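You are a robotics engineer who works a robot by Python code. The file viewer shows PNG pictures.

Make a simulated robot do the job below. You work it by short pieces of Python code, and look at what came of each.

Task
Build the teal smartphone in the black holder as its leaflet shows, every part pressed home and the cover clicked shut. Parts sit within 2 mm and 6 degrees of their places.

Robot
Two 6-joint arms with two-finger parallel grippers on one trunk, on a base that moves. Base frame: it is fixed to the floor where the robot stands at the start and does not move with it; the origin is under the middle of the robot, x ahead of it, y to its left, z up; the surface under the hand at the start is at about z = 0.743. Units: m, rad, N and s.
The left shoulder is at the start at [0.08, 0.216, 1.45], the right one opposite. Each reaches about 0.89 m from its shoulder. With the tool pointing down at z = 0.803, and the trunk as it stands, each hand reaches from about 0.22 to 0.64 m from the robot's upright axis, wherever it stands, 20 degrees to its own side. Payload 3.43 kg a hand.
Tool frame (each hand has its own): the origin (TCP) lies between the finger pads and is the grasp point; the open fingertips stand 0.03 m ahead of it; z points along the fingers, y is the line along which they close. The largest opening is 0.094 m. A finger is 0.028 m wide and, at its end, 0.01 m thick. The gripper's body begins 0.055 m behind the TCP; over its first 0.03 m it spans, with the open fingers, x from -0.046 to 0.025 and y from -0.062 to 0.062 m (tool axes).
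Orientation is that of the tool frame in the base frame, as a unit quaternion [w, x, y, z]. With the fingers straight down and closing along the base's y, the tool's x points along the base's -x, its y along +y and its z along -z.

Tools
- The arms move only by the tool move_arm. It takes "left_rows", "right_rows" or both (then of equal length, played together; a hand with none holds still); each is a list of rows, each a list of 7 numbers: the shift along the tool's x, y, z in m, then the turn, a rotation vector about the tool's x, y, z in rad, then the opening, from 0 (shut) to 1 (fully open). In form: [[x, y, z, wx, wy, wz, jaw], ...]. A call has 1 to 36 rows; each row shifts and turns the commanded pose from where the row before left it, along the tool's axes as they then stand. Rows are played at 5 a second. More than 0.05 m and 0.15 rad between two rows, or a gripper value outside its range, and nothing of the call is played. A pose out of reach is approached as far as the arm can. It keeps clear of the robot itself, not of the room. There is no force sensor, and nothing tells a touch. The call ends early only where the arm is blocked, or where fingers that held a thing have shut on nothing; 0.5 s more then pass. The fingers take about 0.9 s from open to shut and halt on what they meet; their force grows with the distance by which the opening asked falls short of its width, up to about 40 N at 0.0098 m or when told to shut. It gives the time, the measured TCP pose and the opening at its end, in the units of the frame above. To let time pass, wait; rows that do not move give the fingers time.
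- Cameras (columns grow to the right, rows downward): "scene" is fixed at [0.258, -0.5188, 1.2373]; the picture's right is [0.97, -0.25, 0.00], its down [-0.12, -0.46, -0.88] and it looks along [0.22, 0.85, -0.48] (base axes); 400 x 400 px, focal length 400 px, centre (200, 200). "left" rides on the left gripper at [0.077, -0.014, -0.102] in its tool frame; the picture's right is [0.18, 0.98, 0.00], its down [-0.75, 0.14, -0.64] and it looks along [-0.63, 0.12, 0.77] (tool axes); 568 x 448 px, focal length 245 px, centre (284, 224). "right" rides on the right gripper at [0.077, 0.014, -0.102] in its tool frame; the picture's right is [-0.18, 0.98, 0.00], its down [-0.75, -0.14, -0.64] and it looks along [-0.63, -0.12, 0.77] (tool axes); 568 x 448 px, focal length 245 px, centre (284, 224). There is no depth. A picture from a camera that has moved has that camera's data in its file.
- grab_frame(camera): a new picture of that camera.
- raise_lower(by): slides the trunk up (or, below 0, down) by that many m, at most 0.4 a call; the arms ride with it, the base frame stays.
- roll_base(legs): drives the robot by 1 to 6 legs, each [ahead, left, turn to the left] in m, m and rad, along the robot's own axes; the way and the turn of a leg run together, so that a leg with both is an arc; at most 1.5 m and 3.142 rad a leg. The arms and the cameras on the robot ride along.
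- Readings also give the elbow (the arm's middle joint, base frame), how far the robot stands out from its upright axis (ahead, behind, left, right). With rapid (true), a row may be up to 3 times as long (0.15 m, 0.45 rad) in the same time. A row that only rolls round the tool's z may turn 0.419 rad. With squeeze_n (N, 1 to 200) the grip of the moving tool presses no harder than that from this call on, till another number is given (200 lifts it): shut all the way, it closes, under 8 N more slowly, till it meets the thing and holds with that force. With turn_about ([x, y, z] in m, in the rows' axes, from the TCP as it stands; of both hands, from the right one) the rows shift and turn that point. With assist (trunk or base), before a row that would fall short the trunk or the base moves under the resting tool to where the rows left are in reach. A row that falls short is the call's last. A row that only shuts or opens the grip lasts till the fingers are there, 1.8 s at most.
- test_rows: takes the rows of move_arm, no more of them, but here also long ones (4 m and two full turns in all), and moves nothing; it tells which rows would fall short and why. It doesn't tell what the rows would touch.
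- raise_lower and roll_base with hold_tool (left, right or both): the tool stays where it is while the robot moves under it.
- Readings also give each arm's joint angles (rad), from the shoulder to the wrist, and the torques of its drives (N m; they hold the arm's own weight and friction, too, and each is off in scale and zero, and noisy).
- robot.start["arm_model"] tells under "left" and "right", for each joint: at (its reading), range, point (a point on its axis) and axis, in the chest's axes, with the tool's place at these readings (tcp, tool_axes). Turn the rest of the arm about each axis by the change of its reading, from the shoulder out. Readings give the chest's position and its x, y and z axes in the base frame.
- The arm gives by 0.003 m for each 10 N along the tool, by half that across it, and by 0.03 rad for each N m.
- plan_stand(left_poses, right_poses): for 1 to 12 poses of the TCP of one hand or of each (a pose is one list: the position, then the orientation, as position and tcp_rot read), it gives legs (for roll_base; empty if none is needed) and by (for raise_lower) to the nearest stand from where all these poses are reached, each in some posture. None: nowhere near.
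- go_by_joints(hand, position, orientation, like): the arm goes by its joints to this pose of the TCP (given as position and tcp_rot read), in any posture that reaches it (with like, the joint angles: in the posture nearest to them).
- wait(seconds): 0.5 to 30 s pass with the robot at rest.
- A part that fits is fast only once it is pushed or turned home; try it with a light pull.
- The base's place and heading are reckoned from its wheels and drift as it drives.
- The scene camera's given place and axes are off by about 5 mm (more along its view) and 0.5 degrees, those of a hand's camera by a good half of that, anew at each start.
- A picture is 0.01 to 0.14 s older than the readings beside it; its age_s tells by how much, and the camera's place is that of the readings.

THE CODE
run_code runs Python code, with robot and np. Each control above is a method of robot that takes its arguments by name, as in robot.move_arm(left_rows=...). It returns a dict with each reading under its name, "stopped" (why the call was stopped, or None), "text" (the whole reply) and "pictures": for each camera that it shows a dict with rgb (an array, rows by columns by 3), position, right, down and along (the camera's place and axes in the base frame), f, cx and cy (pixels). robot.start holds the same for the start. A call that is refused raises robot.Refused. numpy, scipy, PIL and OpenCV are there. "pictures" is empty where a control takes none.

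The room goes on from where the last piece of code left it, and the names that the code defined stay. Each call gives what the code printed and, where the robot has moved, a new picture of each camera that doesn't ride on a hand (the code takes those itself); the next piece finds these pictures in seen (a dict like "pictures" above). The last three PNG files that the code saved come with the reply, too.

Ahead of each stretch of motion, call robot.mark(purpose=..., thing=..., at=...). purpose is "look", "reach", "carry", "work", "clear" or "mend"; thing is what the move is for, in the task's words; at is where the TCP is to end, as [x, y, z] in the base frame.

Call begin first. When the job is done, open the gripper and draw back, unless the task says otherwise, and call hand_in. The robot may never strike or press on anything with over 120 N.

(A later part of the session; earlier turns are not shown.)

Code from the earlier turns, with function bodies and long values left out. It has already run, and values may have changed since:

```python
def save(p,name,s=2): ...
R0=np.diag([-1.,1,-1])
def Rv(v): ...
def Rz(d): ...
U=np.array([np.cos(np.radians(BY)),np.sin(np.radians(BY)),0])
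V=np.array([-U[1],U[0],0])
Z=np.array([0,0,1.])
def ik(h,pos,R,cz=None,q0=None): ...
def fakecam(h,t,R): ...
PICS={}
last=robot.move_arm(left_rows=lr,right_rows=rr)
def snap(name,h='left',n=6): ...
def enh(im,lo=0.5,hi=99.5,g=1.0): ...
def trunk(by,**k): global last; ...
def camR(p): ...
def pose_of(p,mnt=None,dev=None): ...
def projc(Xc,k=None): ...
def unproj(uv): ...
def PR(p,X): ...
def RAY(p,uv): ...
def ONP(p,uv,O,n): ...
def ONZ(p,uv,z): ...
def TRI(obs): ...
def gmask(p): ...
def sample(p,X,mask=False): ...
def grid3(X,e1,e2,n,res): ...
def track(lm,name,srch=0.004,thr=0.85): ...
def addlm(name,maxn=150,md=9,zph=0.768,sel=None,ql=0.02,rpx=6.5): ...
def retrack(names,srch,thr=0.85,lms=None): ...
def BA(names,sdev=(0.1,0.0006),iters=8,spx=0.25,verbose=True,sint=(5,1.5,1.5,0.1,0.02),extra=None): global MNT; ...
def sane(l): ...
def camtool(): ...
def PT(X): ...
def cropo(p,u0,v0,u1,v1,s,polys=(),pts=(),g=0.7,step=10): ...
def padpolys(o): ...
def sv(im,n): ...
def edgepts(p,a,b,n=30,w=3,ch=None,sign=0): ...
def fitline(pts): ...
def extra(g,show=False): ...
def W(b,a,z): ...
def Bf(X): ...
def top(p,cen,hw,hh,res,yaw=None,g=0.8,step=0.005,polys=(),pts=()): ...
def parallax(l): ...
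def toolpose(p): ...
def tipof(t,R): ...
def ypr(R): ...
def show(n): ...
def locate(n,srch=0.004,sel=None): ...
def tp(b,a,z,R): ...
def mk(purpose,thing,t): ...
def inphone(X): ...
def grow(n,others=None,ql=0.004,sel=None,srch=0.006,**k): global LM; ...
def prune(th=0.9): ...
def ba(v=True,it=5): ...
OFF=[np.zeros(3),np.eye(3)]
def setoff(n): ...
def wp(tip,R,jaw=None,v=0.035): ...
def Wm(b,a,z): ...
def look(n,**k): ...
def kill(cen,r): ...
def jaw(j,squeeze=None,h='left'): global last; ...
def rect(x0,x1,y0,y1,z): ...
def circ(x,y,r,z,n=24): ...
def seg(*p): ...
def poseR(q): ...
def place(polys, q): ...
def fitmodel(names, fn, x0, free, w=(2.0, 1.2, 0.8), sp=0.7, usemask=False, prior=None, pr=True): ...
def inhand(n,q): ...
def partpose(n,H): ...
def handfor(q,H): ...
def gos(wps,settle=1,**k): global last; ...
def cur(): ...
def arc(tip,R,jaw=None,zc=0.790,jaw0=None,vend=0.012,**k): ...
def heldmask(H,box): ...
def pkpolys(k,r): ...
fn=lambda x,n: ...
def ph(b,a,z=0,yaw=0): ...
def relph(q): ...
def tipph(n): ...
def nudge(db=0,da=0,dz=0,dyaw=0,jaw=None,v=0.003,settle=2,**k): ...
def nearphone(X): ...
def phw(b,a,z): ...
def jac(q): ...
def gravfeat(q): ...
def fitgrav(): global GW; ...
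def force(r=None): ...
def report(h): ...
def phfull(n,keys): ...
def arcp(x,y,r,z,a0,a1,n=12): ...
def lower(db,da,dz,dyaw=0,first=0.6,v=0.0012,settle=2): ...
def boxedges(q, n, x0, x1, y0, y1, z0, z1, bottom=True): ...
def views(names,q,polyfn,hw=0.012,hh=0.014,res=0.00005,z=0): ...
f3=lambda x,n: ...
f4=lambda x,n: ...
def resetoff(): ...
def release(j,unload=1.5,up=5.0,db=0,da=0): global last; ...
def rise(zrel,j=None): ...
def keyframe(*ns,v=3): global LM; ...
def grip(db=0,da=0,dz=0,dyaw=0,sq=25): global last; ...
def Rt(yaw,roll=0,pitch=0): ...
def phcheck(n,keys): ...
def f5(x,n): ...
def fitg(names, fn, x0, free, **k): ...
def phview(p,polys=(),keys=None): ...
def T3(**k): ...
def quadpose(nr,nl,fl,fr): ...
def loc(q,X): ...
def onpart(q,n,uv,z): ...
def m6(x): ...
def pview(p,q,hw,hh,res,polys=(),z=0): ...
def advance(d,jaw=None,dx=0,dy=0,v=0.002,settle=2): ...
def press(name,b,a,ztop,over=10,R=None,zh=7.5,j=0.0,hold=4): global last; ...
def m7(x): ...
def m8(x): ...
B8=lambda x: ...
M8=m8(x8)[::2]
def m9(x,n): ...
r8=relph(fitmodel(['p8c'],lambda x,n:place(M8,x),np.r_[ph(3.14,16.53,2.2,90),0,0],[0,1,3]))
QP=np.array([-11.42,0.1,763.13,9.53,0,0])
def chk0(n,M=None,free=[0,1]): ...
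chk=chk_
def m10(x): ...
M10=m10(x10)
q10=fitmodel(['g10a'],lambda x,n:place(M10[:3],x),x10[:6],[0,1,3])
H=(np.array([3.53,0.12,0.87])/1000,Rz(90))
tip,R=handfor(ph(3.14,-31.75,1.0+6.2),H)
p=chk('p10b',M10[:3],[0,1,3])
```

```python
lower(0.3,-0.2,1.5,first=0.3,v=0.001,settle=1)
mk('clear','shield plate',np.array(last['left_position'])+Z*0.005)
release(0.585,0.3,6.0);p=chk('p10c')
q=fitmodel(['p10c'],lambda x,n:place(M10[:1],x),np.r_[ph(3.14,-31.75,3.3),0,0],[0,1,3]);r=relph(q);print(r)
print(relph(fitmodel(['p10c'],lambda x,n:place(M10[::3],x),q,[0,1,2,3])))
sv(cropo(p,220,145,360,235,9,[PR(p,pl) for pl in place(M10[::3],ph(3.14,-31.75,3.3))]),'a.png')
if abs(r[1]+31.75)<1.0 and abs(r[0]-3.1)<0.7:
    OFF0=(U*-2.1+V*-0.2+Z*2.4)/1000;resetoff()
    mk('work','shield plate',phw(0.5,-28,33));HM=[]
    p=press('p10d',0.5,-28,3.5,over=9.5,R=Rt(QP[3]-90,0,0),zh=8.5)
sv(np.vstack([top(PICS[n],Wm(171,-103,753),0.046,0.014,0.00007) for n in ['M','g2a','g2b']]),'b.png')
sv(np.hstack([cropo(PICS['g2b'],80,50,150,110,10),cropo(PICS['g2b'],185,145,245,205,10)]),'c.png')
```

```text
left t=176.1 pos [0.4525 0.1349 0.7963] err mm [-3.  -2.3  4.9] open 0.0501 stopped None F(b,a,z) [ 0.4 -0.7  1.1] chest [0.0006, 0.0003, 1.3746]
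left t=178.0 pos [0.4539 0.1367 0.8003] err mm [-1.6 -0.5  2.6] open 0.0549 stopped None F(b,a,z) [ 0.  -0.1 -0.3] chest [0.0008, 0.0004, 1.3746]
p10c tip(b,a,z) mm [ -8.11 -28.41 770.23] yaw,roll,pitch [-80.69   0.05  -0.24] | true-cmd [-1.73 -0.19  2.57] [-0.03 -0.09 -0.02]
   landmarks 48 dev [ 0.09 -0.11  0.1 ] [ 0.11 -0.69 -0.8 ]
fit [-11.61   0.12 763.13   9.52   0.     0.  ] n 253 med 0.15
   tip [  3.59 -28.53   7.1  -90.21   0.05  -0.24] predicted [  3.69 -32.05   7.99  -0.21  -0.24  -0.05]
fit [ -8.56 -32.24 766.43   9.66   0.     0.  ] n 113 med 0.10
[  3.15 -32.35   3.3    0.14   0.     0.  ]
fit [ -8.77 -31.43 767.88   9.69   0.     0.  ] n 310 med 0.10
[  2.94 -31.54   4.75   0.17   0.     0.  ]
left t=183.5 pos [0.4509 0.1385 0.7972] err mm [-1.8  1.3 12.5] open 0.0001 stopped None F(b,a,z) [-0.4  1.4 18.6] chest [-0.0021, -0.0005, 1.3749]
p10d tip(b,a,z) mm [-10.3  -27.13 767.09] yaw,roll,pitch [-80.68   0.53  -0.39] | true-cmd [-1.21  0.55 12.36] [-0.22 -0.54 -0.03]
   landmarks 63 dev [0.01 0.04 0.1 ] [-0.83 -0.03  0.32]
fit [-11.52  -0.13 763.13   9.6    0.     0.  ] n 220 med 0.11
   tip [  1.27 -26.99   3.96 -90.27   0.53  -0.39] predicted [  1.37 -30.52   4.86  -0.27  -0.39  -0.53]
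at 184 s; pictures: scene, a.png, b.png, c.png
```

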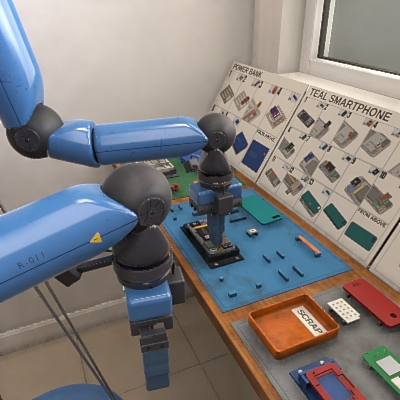

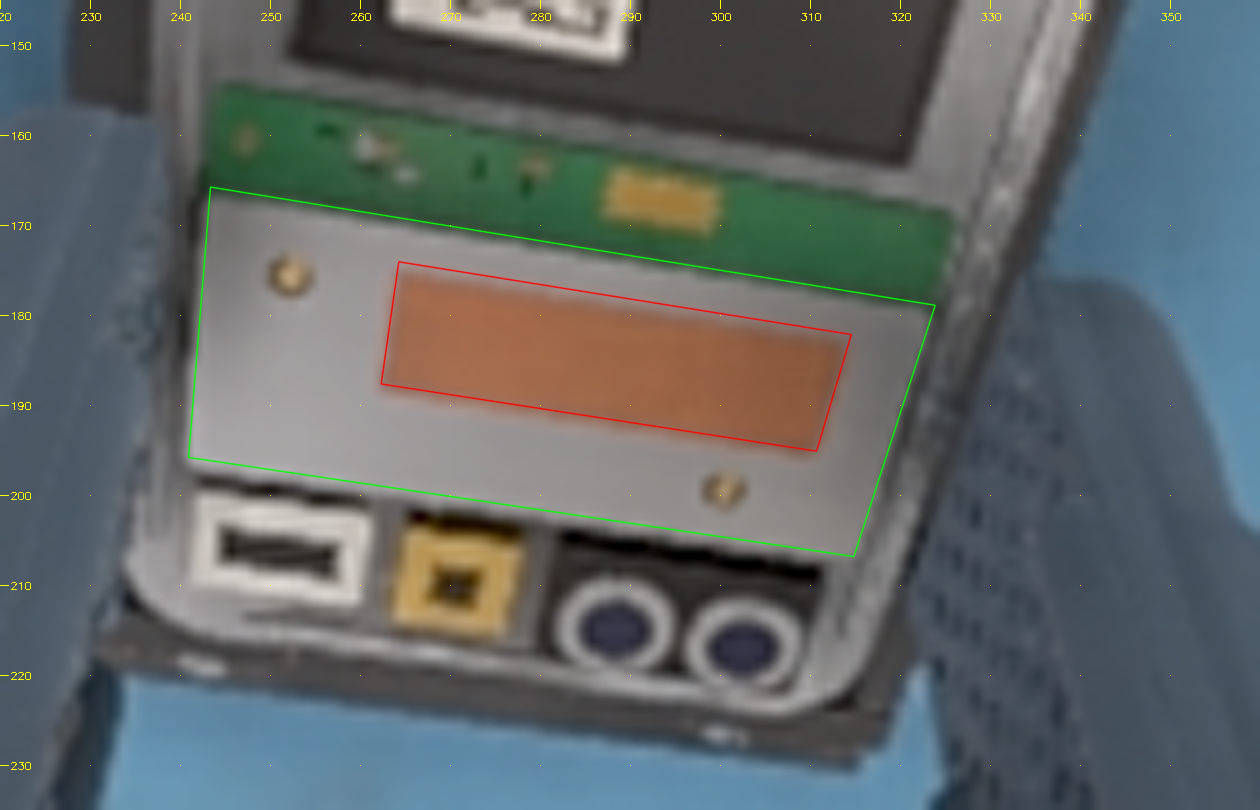

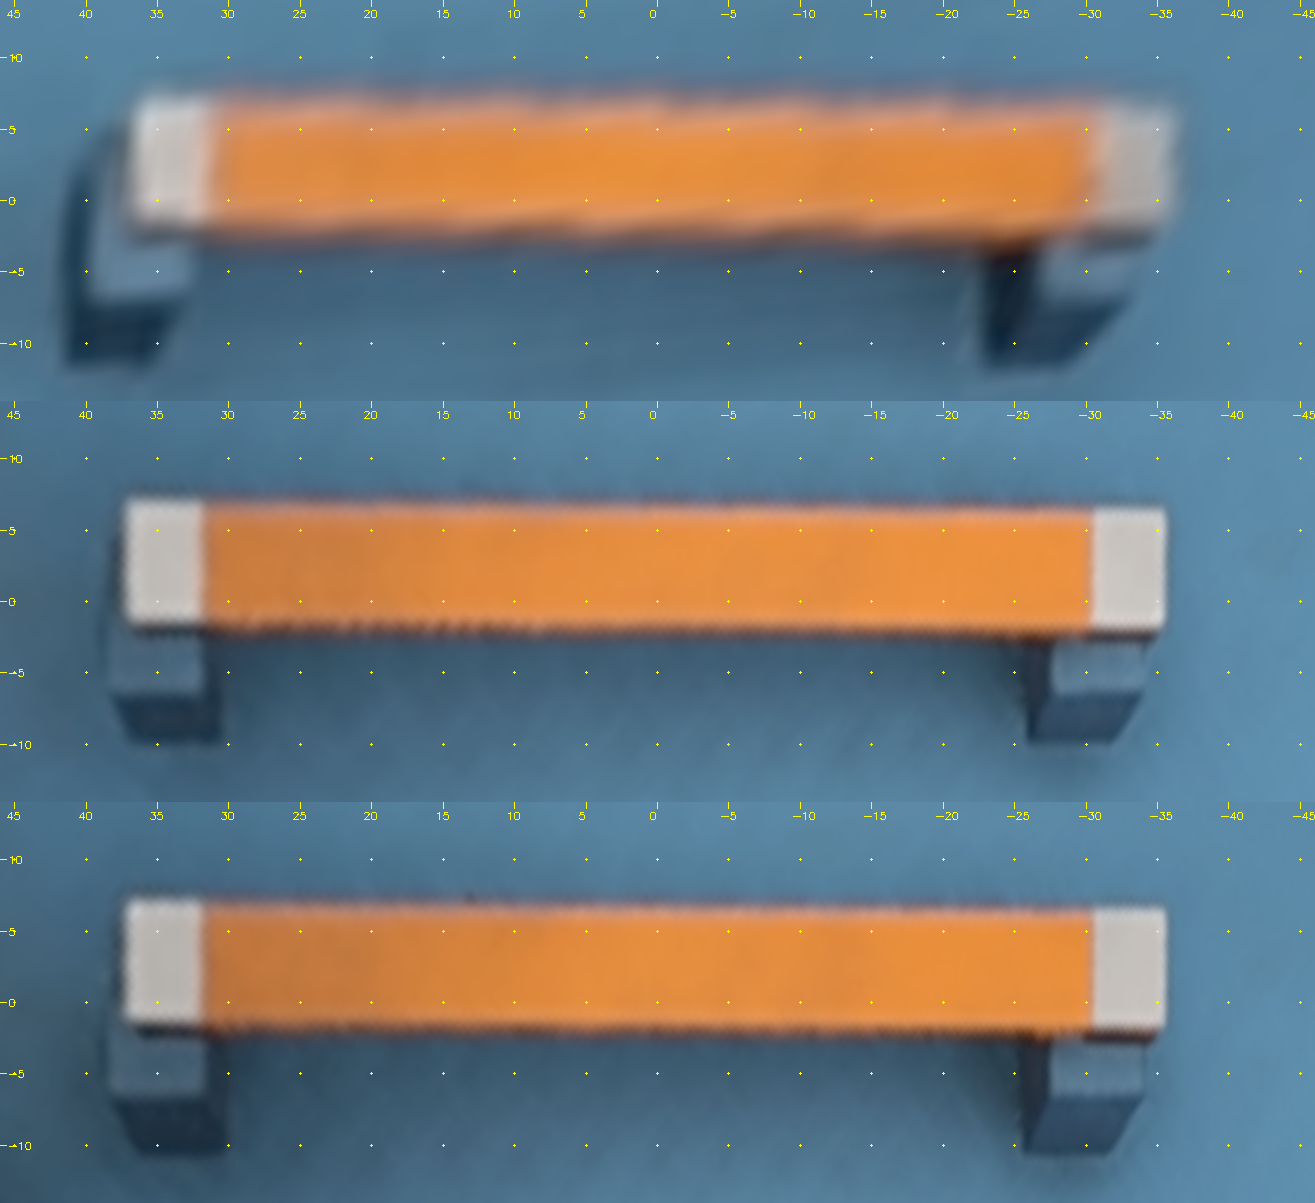

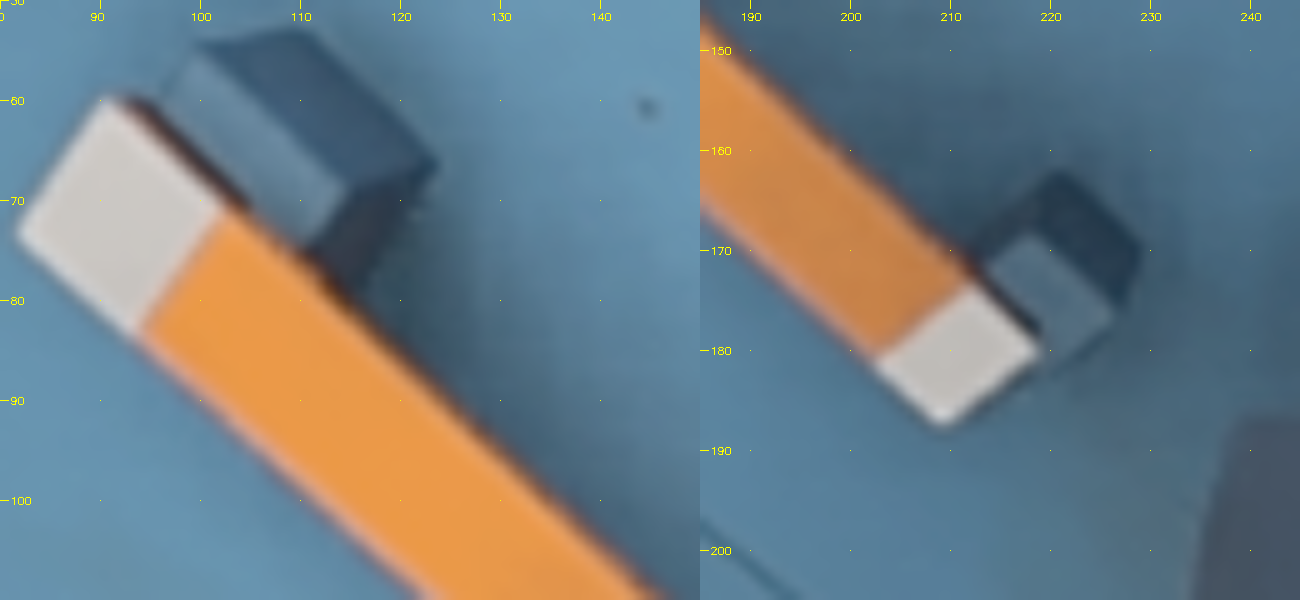

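```python
def m11(x): return [rect(-x[6],x[6],-x[7],x[7],0),seg([x[8],-x[7],0],[x[8],x[7],0]),seg([-x[8],-x[7],0],[-x[8],x[7],0])]
x11=fitmodel(['M','g2a','g2b','D0','p5a'],lambda x,n:place(m11(x),x),[173.4,-102.3,752.7,-80.7,0,0,36.35,4.3,31.1],[0,1,2,3,6,7,8],w=(1.2,0.8),usemask=True)
M11=m11(x11)
H=(np.array([0,0,-4.5])/1000,np.eye(3))
tip,R=handfor(x11[:6],H);mk('reach','flex cable',tip+Z*0.024);print(ik('left',tip+Z*0.07,R),ik('left',tip+Z*0.024,R,1.335))
OFF0=(U*-2.0+V*-0.3+Z*2.8)/1000
rise(10)
t0,Ra=cur()
gos([wp(t0+Z*0.02+U*0.015,Ra,0.05),wp(tip+Z*0.04,R,0.17)],blend=0.7,settle=0)
trunk(-0.04)
p=look('g11a');keyframe('g11a',v=1);save(p,'a.png')
q11=fitmodel(['g11a'],lambda x,n:place(M11,x),x11[:6],[0,1,3]);h=inhand('g11a',q11);print(h[0]*1000,ypr(h[1]@R0))
sv(pview(p,x11,0.018,0.044,0.00008,place(M11,x11)),'b.png')
```

```text
fit [ 173.04 -102.25  753.74  -80.72    0.      0.     36.1     4.16   31.04] n 858 med 0.10
(array([-0.21,  0.76, -0.  ,  0.6 ,  0.  , -1.36, -1.2 ]), np.float64(0.0), np.float64(0.57)) (array([-0.21,  0.77,  0.  ,  0.55,  0.  , -1.32, -1.2 ]), np.float64(0.0), np.float64(0.51))
left t=184.4 pos [0.4502 0.1381 0.8056] err mm [-2.5  0.9  5.3] open 0.0001 stopped None F(b,a,z) [ 0.3 -0.7 -0.4] chest [-0.0013, 0.0003, 1.3736]
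left t=186.3 pos [0.646  0.0962 0.8295] err mm [-0.7  1.2  4.1] open 0.015 stopped None F(b,a,z) [ 0.4 -0.  -0.4] chest [0.0006, 0.0009, 1.3748]
left t=187.4 pos [0.646  0.0966 0.7906] err mm [-0.7  1.6  5.2] open 0.015 stopped None F(b,a,z) [-0.   0.  -0.2] chest [0.0005, -0.0001, 1.3332]
g11a tip(b,a,z) mm [ 174.38 -100.47  759.92] yaw,roll,pitch [-80.68  -0.1   -0.15] | true-cmd [-0.66  1.49  4.48] [-0.08  0.12  0.19]
   landmarks 19 dev [0.02 0.12 0.06] [ 0.2  -0.13 -0.55]
K [244.9024 284.0094 223.9604   0.       0.    ] +- [0.0198 0.0439 0.0456 0.     0.    ]
mount deg [ 0.14 -0.12  0.12] +- [0.04 0.04 0.03] mm [ 0.87 -1.16 -0.07] +- [0.13 0.23 0.39]
g11a 30 med px 0.11 [0.   0.06 0.02] [ 0.14 -0.04 -0.64]
g11a tip(b,a,z) mm [ 174.38 -100.45  759.89] yaw,roll,pitch [-80.73  -0.05  -0.18] | true-cmd [-0.66  1.5   4.45] [-0.1   0.07  0.14]
fit [ 172.98 -102.36  753.74  -80.78    0.      0.  ] n 197 med 0.12
[ 1.9033 -1.3747 -6.1537] [-0.0542  0.0481  0.1773]
at 187 s; pictures: scene, a.png, b.png
```

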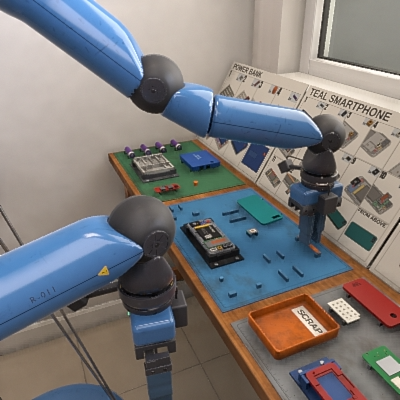

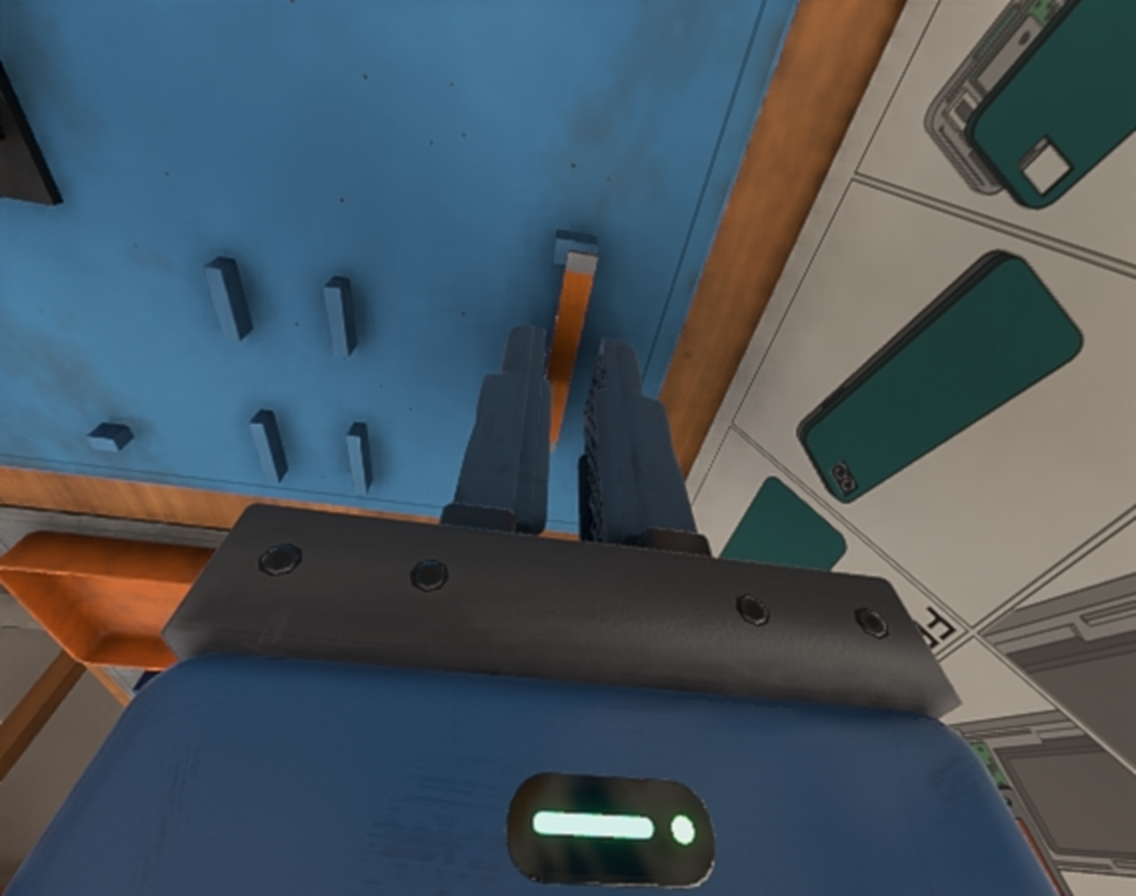

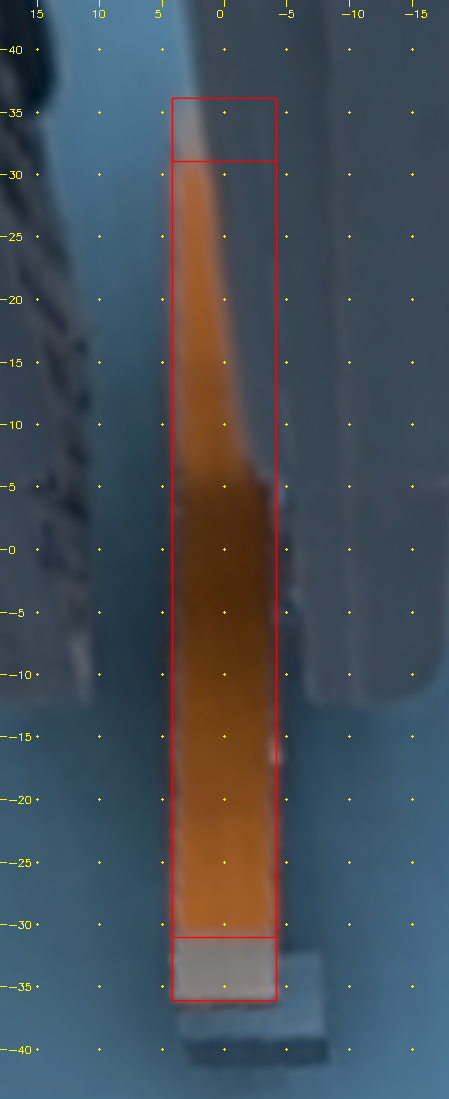

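```python
for ns in (['M','g2a','g2b','D0','p5a','g11a'],['M','g2a','g2b','g11a'],['g2a','g2b','g11a'],['g2b','p5a','g5a','D0']):
    fitmodel(ns,lambda x,n:place(m11(x),x),x11,[0,1,2,3,6,7,8],w=(1.2,0.8),usemask=True)
pA_=T3(g2b=(218.7,180.2),g2a=(225.0,162.7),g11a=(284.3,126.3),M=(209.7,136))
sv(np.hstack([cropo(PICS['g11a'],272,110,306,145,14,step=5),cropo(PICS['g2b'],198,157,232,192,14,step=5),cropo(PICS['g2a'],204,140,238,175,14,step=5)]),'a.png')
sv(np.hstack([cropo(PICS['g8a'],145,203,185,243,12,step=5),cropo(PICS['g5a'],0,295,85,335,12,step=5)]),'b.png')
def gold(x): return [rect(x[6]-3.75,x[6]+3.75,x[7]-1.7,x[7]+1.7,x[10]),rect(x[8]-3.75,x[8]+3.75,x[9]-1.7,x[9]+1.7,x[10])]
sv(np.hstack([pview(PICS['p10c'],np.r_[ph(8,a,2.0),0,0],0.01,0.01,0.00003) for a in (50,-17)]),'c.png')
```

```text
fit [ 172.98 -102.23  753.9   -80.73    0.      0.     36.07    4.16   30.99] n 972 med 0.10
fit [ 172.97 -102.23  753.91  -80.73    0.      0.     36.06    4.15   31.  ] n 835 med 0.10
fit [ 172.97 -102.23  753.92  -80.74    0.      0.     36.06    4.14   31.  ] n 597 med 0.05
fit [ 172.95 -102.2   753.93  -80.71    0.      0.     36.1     4.16   31.03] n 592 med 0.10
[169.33 -66.16 754.03] 0.4
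at 187 s; pictures: a.png, b.png, c.png
```

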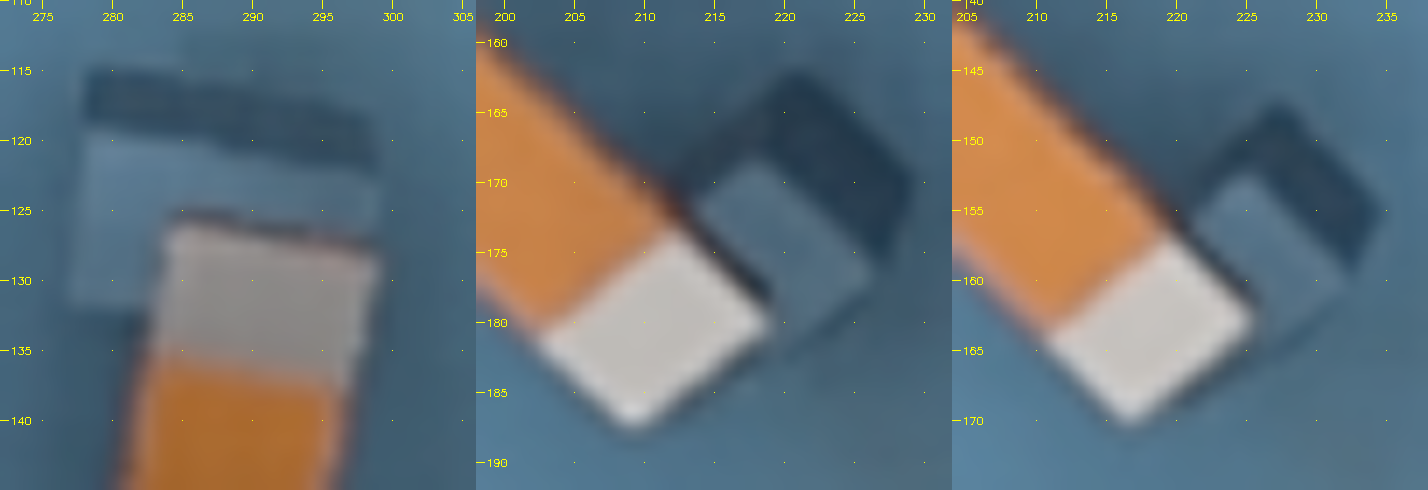

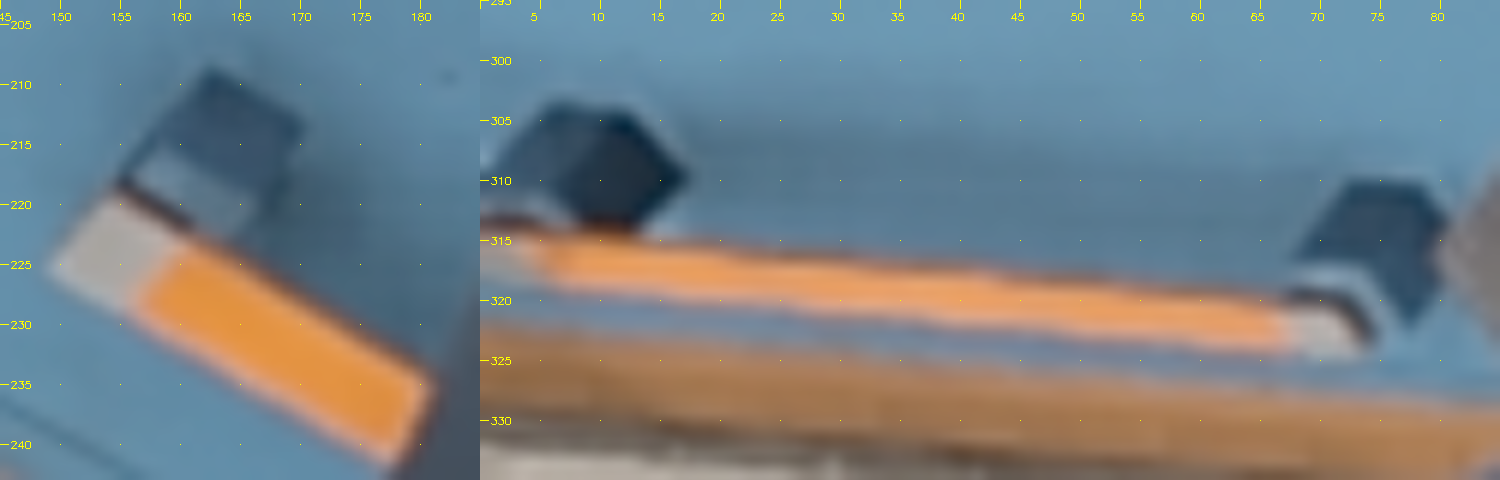

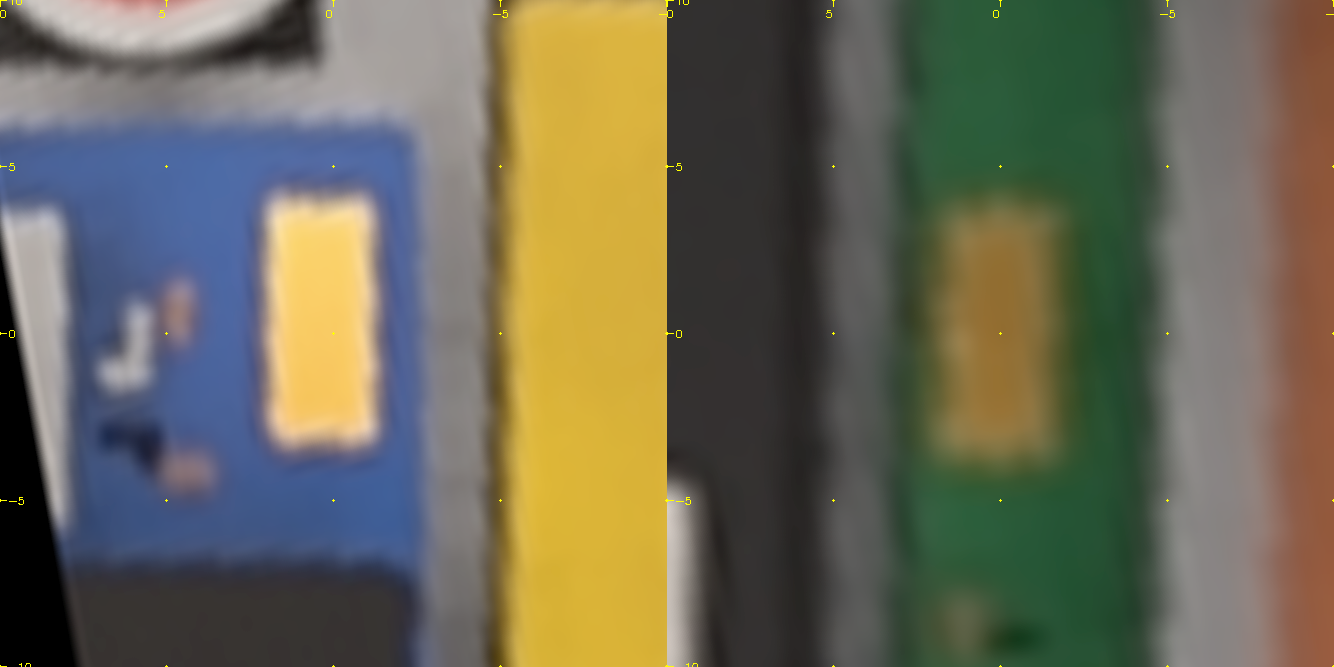

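```python
x11=np.array([172.97,-102.23,753.9,-80.73,0,0,36.07,4.15,31.0]);M11=m11(x11)
for s in(-1,0,1): kill(Wm(173,-102+33*s,754),0.012)
t,R=cur();gos([wp(t+(U*-1.3+V*-1.5-Z*2)/1000,R,0.18,0.002),wp(t+(U*-1.3+V*-1.5-Z*7.1)/1000,R,0.18,0.002)],ease=False,settle=2)
p=look('g11b');q11=fitmodel(['g11b'],lambda x,n:place(M11,x),x11[:6],[0,1,3]);h=inhand('g11b',q11);print(h[0]*1000,ypr(h[1]@R0))
```

```text
left t=188.7 pos [0.6452 0.0947 0.782 ] err mm [-0.5  1.4  3.7] open 0.015 stopped None F(b,a,z) [ 0.4 -0.2 -0.5] chest [0.001, -0.0002, 1.3332]
g11b tip(b,a,z) mm [ 173.17 -102.41  752.3 ] yaw,roll,pitch [-80.68  -0.04  -0.06] | true-cmd [-0.57  1.04  3.96] [0.01 0.08 0.19]
   landmarks 24 dev [ 0.19 -0.    0.01] [-0.15 -0.26  0.43]
fit [ 172.91 -102.17  753.9   -80.86    0.      0.  ] n 198 med 0.15
[-0.2441 -0.2639  1.6004] [-0.1728  0.0437  0.062 ]
at 189 s; pictures: scene
```

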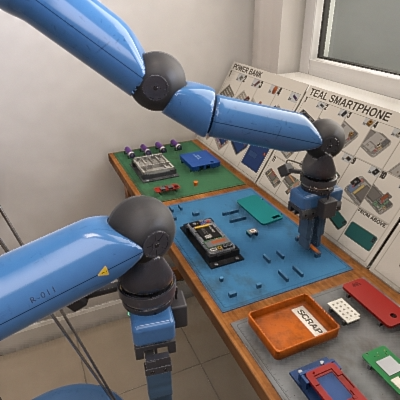

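```python
grip(-0.2,0,0.35,sq=10);p=look('g11c')
M11h=[seg([-12,-4.15,0],[-36.07,-4.15,0],[-36.07,4.15,0],[25,4.15,0]),seg([-31,-4.15,0],[-31,4.15,0])]
print(inhand('g11c',q11)[0]*1000)
q=fitmodel(['g11c'],lambda x,n:place(M11h,x),q11,[0,1,3]);h=inhand('g11c',q);print(h[0]*1000,ypr(h[1]@R0))
sv(np.hstack([cropo(PICS[n],255,115,325,245,8,[PR(PICS[n],pl) for pl in place(M11,q11)]) for n in('g11b','g11c')]),'a.png')
```

```text
left t=190.0 pos [0.6455 0.0947 0.7822] err mm [0.  1.4 3.5] open 0.0071 stopped None F(b,a,z) [-0.   0.  -0.2] chest [0.001, -0.0001, 1.3332]
g11c tip(b,a,z) mm [ 173.45 -102.45  752.3 ] yaw,roll,pitch [-80.66  -0.14  -0.01] | true-cmd [-0.09  1.01  3.61] [0.04 0.19 0.21]
   landmarks 21 dev [0.21 0.07 0.04] [ 0.04 -0.33  0.32]
[-0.2766 -0.5487  1.5983]
fit [ 173.31 -102.52  753.9   -81.43    0.      0.  ] n 121 med 0.16
[ 0.0713 -0.1485  1.5992] [-0.7662  0.1395  0.0155]
at 190 s; pictures: scene, a.png
```

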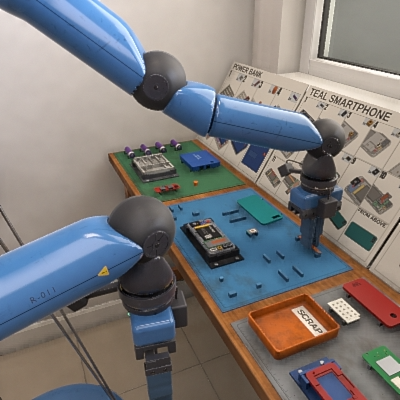

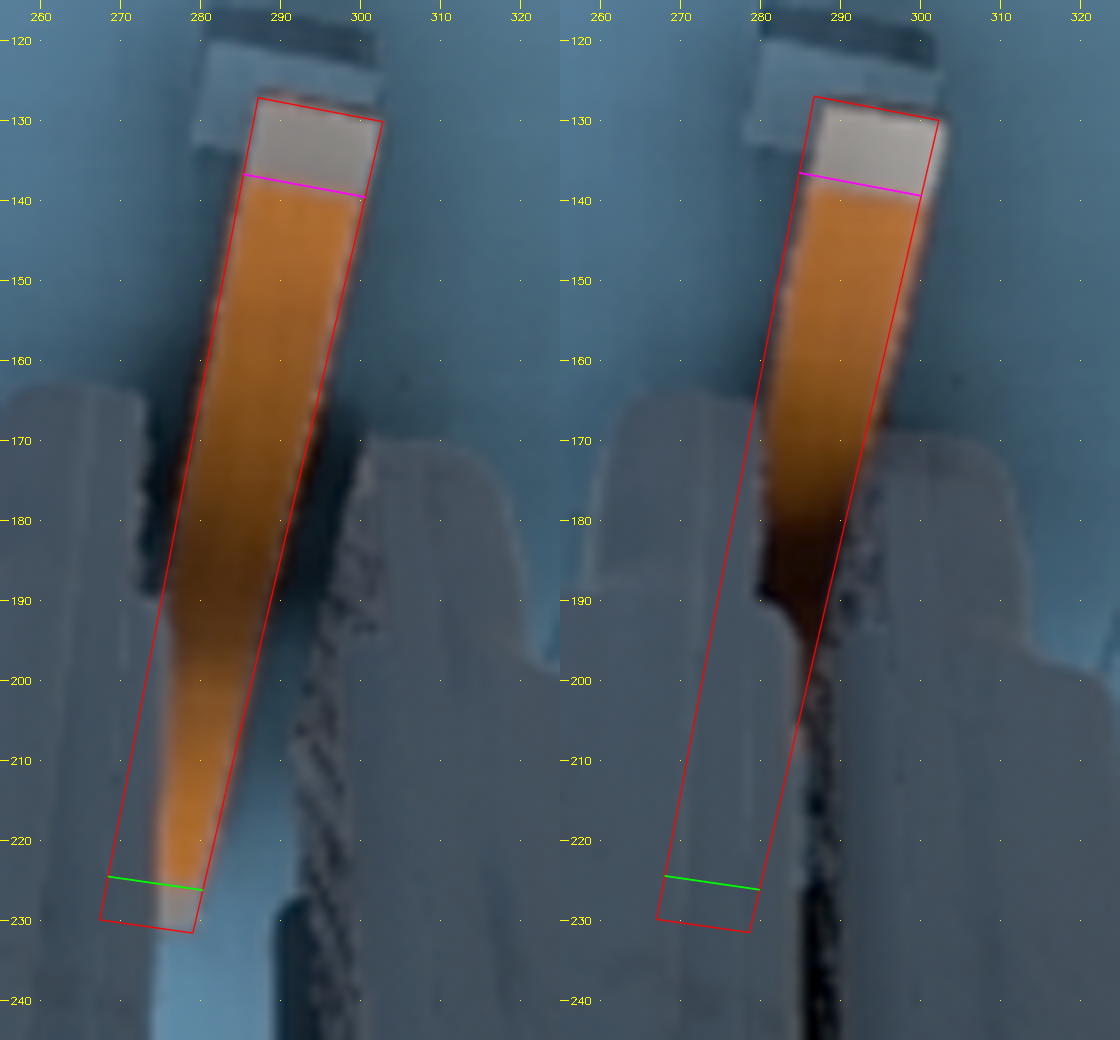

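```python
H=(np.array([-0.05,0.15,1.7])/1000,Rz(-0.25));HM=heldmask(H,[-38,38,-6,6,-2,1])
OFF0=(U*-1.8+V*0.2+Z*2.8)/1000;resetoff();OFF[1]=Rv(np.radians([0.0,0,0.2]))
tip,R=handfor(ph(8.2,16.6,7.5,-90.25),H);mk('carry','flex cable',tip+Z*0.026)
arc(tip,R,zc=0.782,vend=0.006,settle=2)
KEYS=['out'];p=look('p11a',extra=HM);keyframe('p11a',v=1);QP=phcheck('p11a',KEYS);q=partpose('p11a',H);print(tipph('p11a'),relph(q),relph(fitmodel(['p11a'],lambda x,n:place(M11h,x),q,[0,1,3])))
sv(phview(p,place(M11,q)),'a.png');save(p,'b.png')
```

```text
left t=192.7 pos [0.4507 0.1824 0.7999] err mm [-1.9  0.7  3.8] open 0.0071 stopped None F(b,a,z) [ 0.3  0.1 -1.1] chest [0.0008, -0.0001, 1.3332]
p11a tip(b,a,z) mm [ -2.89  16.44 769.34] yaw,roll,pitch [-80.71  -0.1   -0.27] | true-cmd [-1.24  0.24  3.21] [-0.28  0.05 -0.11]
   landmarks 81 dev [ 0.01 -0.02  0.05] [0.27 0.74 0.3 ]
K [244.9022 284.0091 223.9613   0.       0.    ] +- [0.0198 0.043  0.0447 0.     0.    ]
mount deg [ 0.14 -0.11  0.12] +- [0.04 0.04 0.03] mm [ 0.85 -1.15 -0.16] +- [0.13 0.23 0.38]
p11a 94 med px 0.09 [ 0.01 -0.02  0.05] [0.23 0.65 0.26]
p11a tip(b,a,z) mm [ -2.95  16.34 769.31] yaw,roll,pitch [-80.71  -0.1   -0.28] | true-cmd [-1.3   0.14  3.18] [-0.29  0.05 -0.11]
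fit [-11.68  -0.39 763.13   9.45   0.     0.  ] n 186 med 0.15
fit [ -3.01  16.3  771.01 -81.2   -0.1   -0.28] n 113 med 0.18
[  8.66  16.77   6.18 -90.16  -0.1   -0.28] [  8.82  16.83   7.88 -90.41  -0.1   -0.28] [  8.6   16.73   7.88 -90.65  -0.1   -0.28]
at 193 s; pictures: scene, a.png, b.png
```

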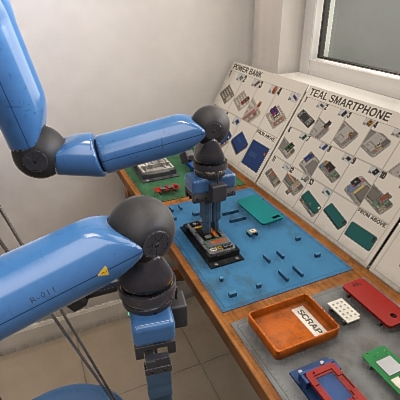

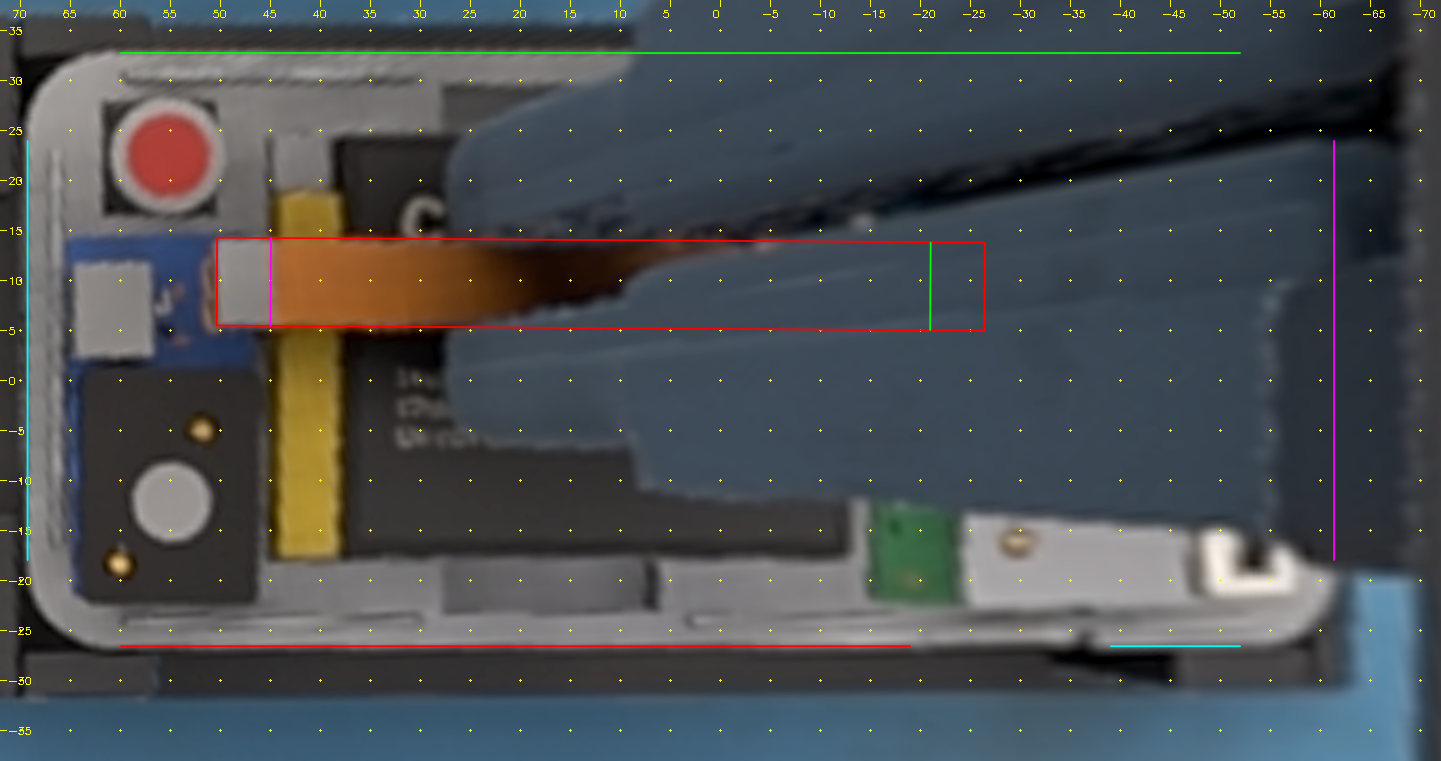

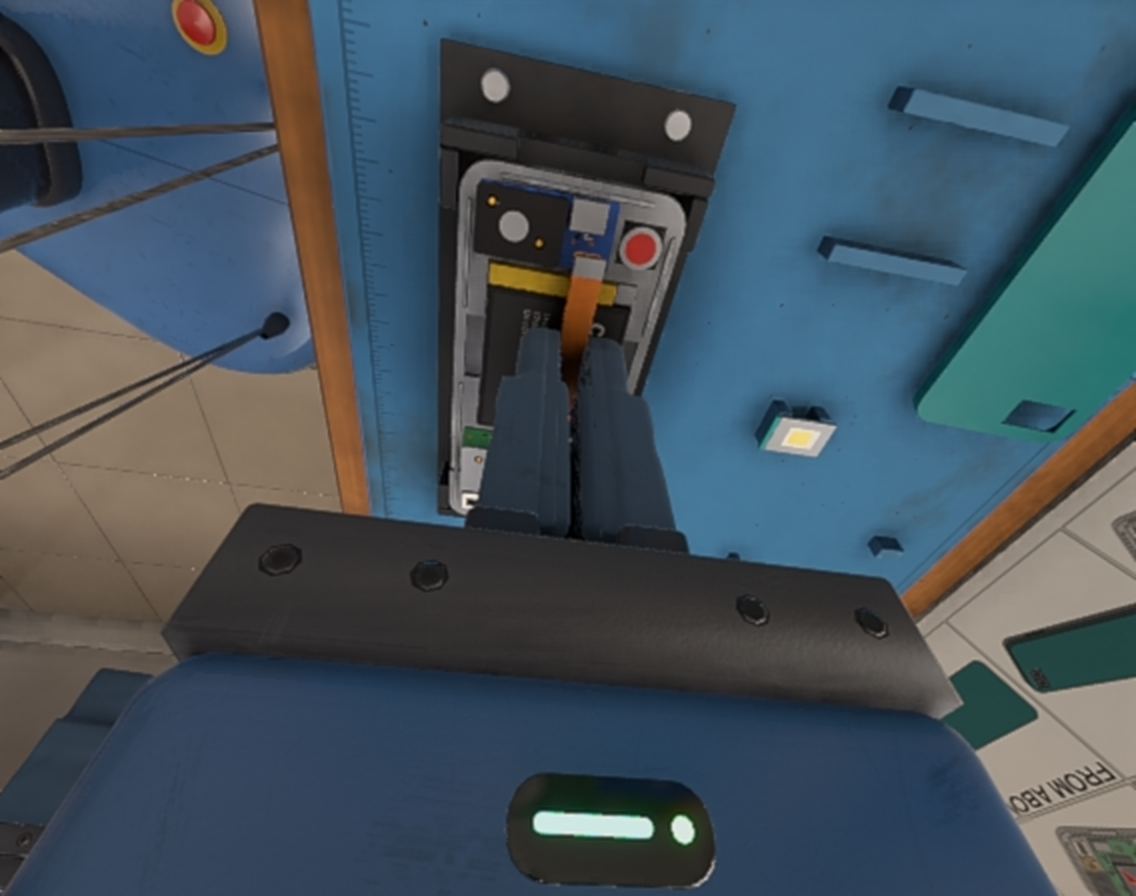

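```python
lower(-0.3,-0.15,3.9,dyaw=0.25,first=0.4,v=0.001);p=chk('p11b',M11h,[0,1,3])
sv(cropo(p,255,95,335,185,9,[PR(p,pl) for pl in place(M11,partpose('p11b',H))]),'a.png')
```

```text
left t=194.2 pos [0.4518 0.1812 0.7963] err mm [-0.6 -0.3  4.1] open 0.0071 stopped None F(b,a,z) [-0.2 -0.2  0.7] chest [0.0007, -0.0001, 1.3332]
p11b tip(b,a,z) mm [ -2.81  15.88 765.85] yaw,roll,pitch [-80.22   0.13   0.17] | true-cmd [-0.86 -0.18  3.62] [ 0.19 -0.1   0.13]
   landmarks 85 dev [ 0.04 -0.12  0.02] [-1.55  0.66 -0.25]
fit [-11.46  -0.46 763.13   9.65   0.     0.  ] n 187 med 0.15
   tip [  8.64  16.34   2.72 -89.87   0.13   0.17] predicted [  8.79  16.39   4.42 -90.12   0.13   0.17]
   seen [  8.53  16.33   4.42 -90.47   0.13   0.17]
at 194 s; pictures: scene, a.png
```

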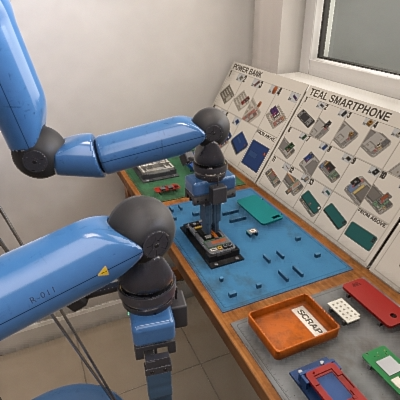

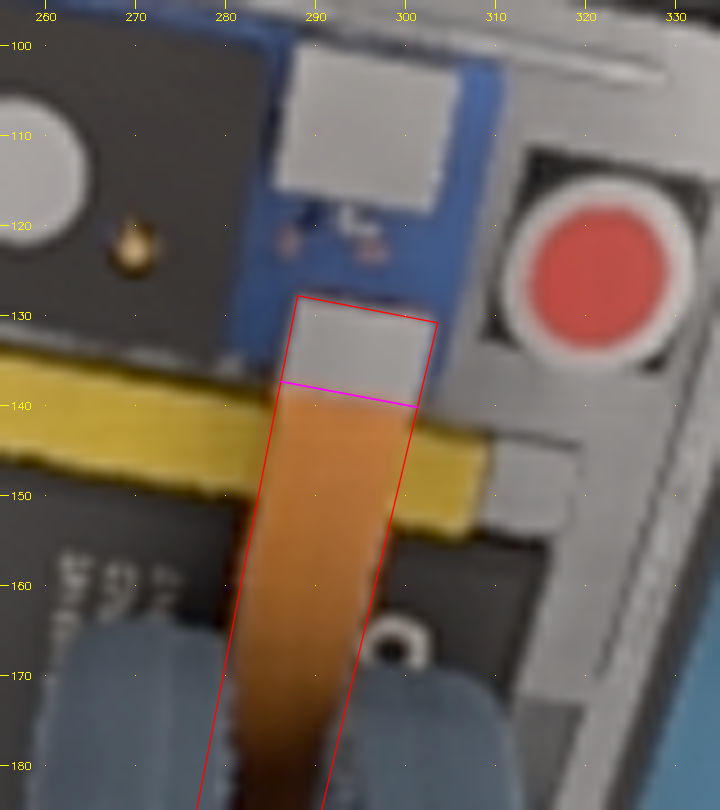

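```python
nudge(-0.35,0.2,-0.15,v=0.001,settle=1)
mk('clear','flex cable',np.array(last['left_position'])+Z*0.005)
release(0.2,0.0,5.5);p=chk('p11c')
q=fitmodel(['p11c'],lambda x,n:place(M11,x),np.r_[ph(8.2,16.6,4.0,-90.25),0,0],[0,1,3]);r=relph(q);print(r)
print(relph(fitmodel(['p11c'],lambda x,n:place(M11,x),q,[0,1,2,3])))
sv(cropo(p,245,95,345,245,7,[PR(p,pl) for pl in place(M11,ph(8.2,16.6,4.0,-90.25))]),'a.png')
```

```text
left t=194.7 pos [0.4517 0.1812 0.7962] err mm [-0.3 -0.4  4.1] open 0.0071 stopped None F(b,a,z) [-0.7  0.1  3. ] chest [0.0004, -0.0002, 1.3333]
left t=196.7 pos [0.4507 0.1825 0.8009] err mm [-1.3  0.9  3.3] open 0.019 stopped None F(b,a,z) [ 0.  -0.2 -0.2] chest [0.0008, -0.0001, 1.3332]
p11c tip(b,a,z) mm [ -3.12  16.26 770.4 ] yaw,roll,pitch [-80.22   0.1    0.14] | true-cmd [-0.82  0.    2.82] [ 0.15 -0.08  0.14]
   landmarks 88 dev [0.02 0.01 0.02] [ 0.73  0.28 -0.14]
fit [-12.26  -0.49 763.13   9.62   0.     0.  ] n 151 med 0.15
   tip [  9.12  16.76   7.27 -89.83   0.1    0.14] predicted [  9.26  16.8    8.97 -90.08   0.1    0.14]
fit [ -3.91  15.8  767.13 -79.97   0.     0.  ] n 211 med 0.15
[  8.32  16.3    4.   -89.58   0.     0.  ]
fit [ -4.03  16.25 768.31 -80.     0.     0.  ] n 208 med 0.12
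[  8.2   16.75   5.18 -89.61   0.     0.  ]
at 197 s; pictures: scene, a.png
```

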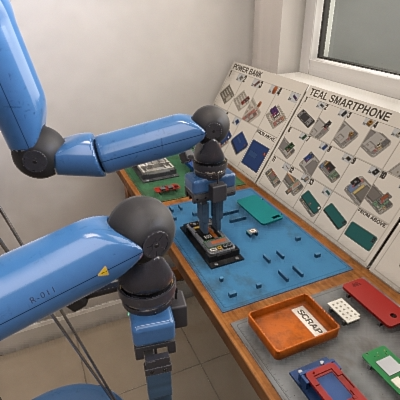

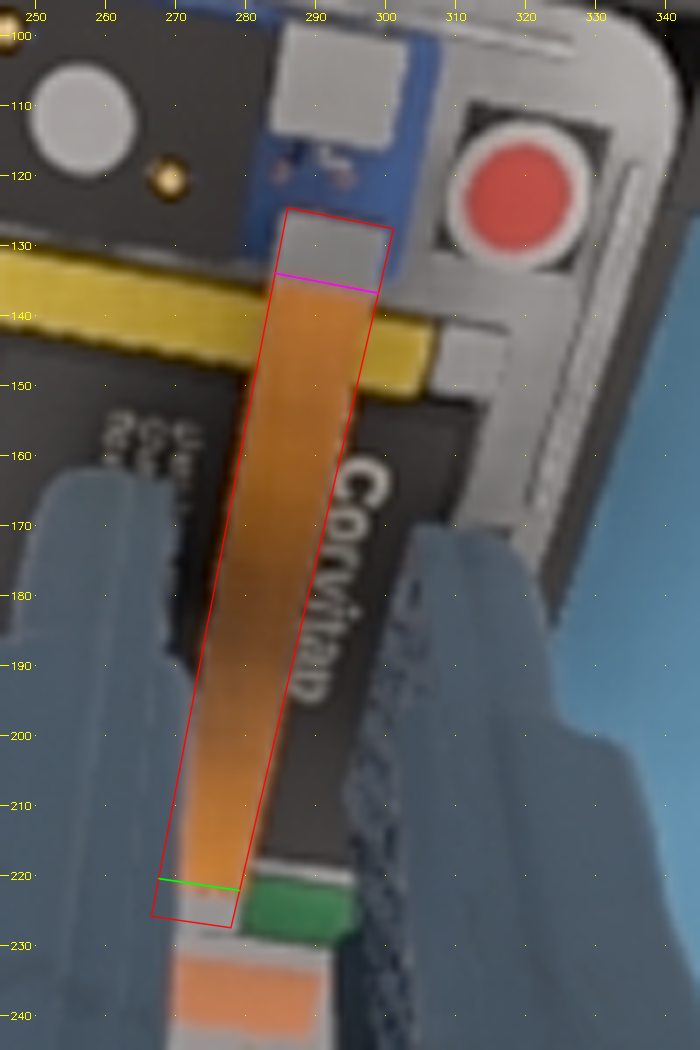

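```python
OFF0=(U*-1.0+V*0.0+Z*2.9)/1000;resetoff();OFF[1]=Rv(np.radians([0.1,-0.05,0.15]))
mk('work','flex cable',phw(8.2,16.6,34));HM=[]
p=press('p11d',8.2,16.6,4.8,over=0.9,R=Rt(QP[3]-90,0,0),zh=8.5,hold=2)
nudge(0,0,-11,v=0.003,settle=4);p=chk('p11e')
print(relph(fitmodel(['p11e'],lambda x,n:place(M11h[:1],x),np.r_[ph(8.2,16.6,tipph('p11e')[2]-0.3,-90),0,0],[0,1],usemask=True)))
sv(np.hstack([cropo(PICS[n],255,95,335,185,8) for n in('p11d','p11e')]),'a.png')
```

```text
left t=198.6 pos [0.4502 0.1808 0.797 ] err mm [-1.1 -0.6  2.9] open 0.0003 stopped None F(b,a,z) [ 0.5 -0.1 -0.5] chest [0.0008, -0.0001, 1.3332]
p11d tip(b,a,z) mm [ -3.61  15.94 767.36] yaw,roll,pitch [-80.18  -0.1   -0.28] | true-cmd [-0.57 -0.16  3.23] [-0.2   0.    0.36]
   landmarks 90 dev [0.03 0.02 0.03] [ 0.86 -0.1   0.4 ]
fit [-12.28  -0.51 763.13   9.61   0.     0.  ] n 221 med 0.15
   tip [  8.64  16.46   4.23 -89.78  -0.1   -0.28] predicted [  8.8   16.52   5.93 -90.03  -0.1   -0.28]
left t=200.5 pos [0.4502 0.1807 0.7966] err mm [-1.1 -0.7 13.5] open 0.0003 stopped None F(b,a,z) [-0.   1.1 19.8] chest [-0.0029, -0.0003, 1.3335]
p11e tip(b,a,z) mm [ -3.47  15.86 766.93] yaw,roll,pitch [-80.17   0.29  -0.27] | true-cmd [-0.44 -0.24 13.8 ] [-0.12 -0.38  0.36]
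   landmarks 93 dev [0.05 0.06 0.03] [ 0.4  -0.14 -0.11]
fit [-12.14  -0.53 763.13   9.62   0.     0.  ] n 222 med 0.10
   tip [  8.64  16.41   3.8  -89.79   0.29  -0.27] predicted [  8.79  16.47   5.5  -90.04   0.29  -0.27]
fit [ -4.16  16.02 766.63 -80.38   0.     0.  ] n 57 med 0.15
[  7.95  16.56   3.5  -90.     0.     0.  ]
at 201 s; pictures: scene, a.png
```

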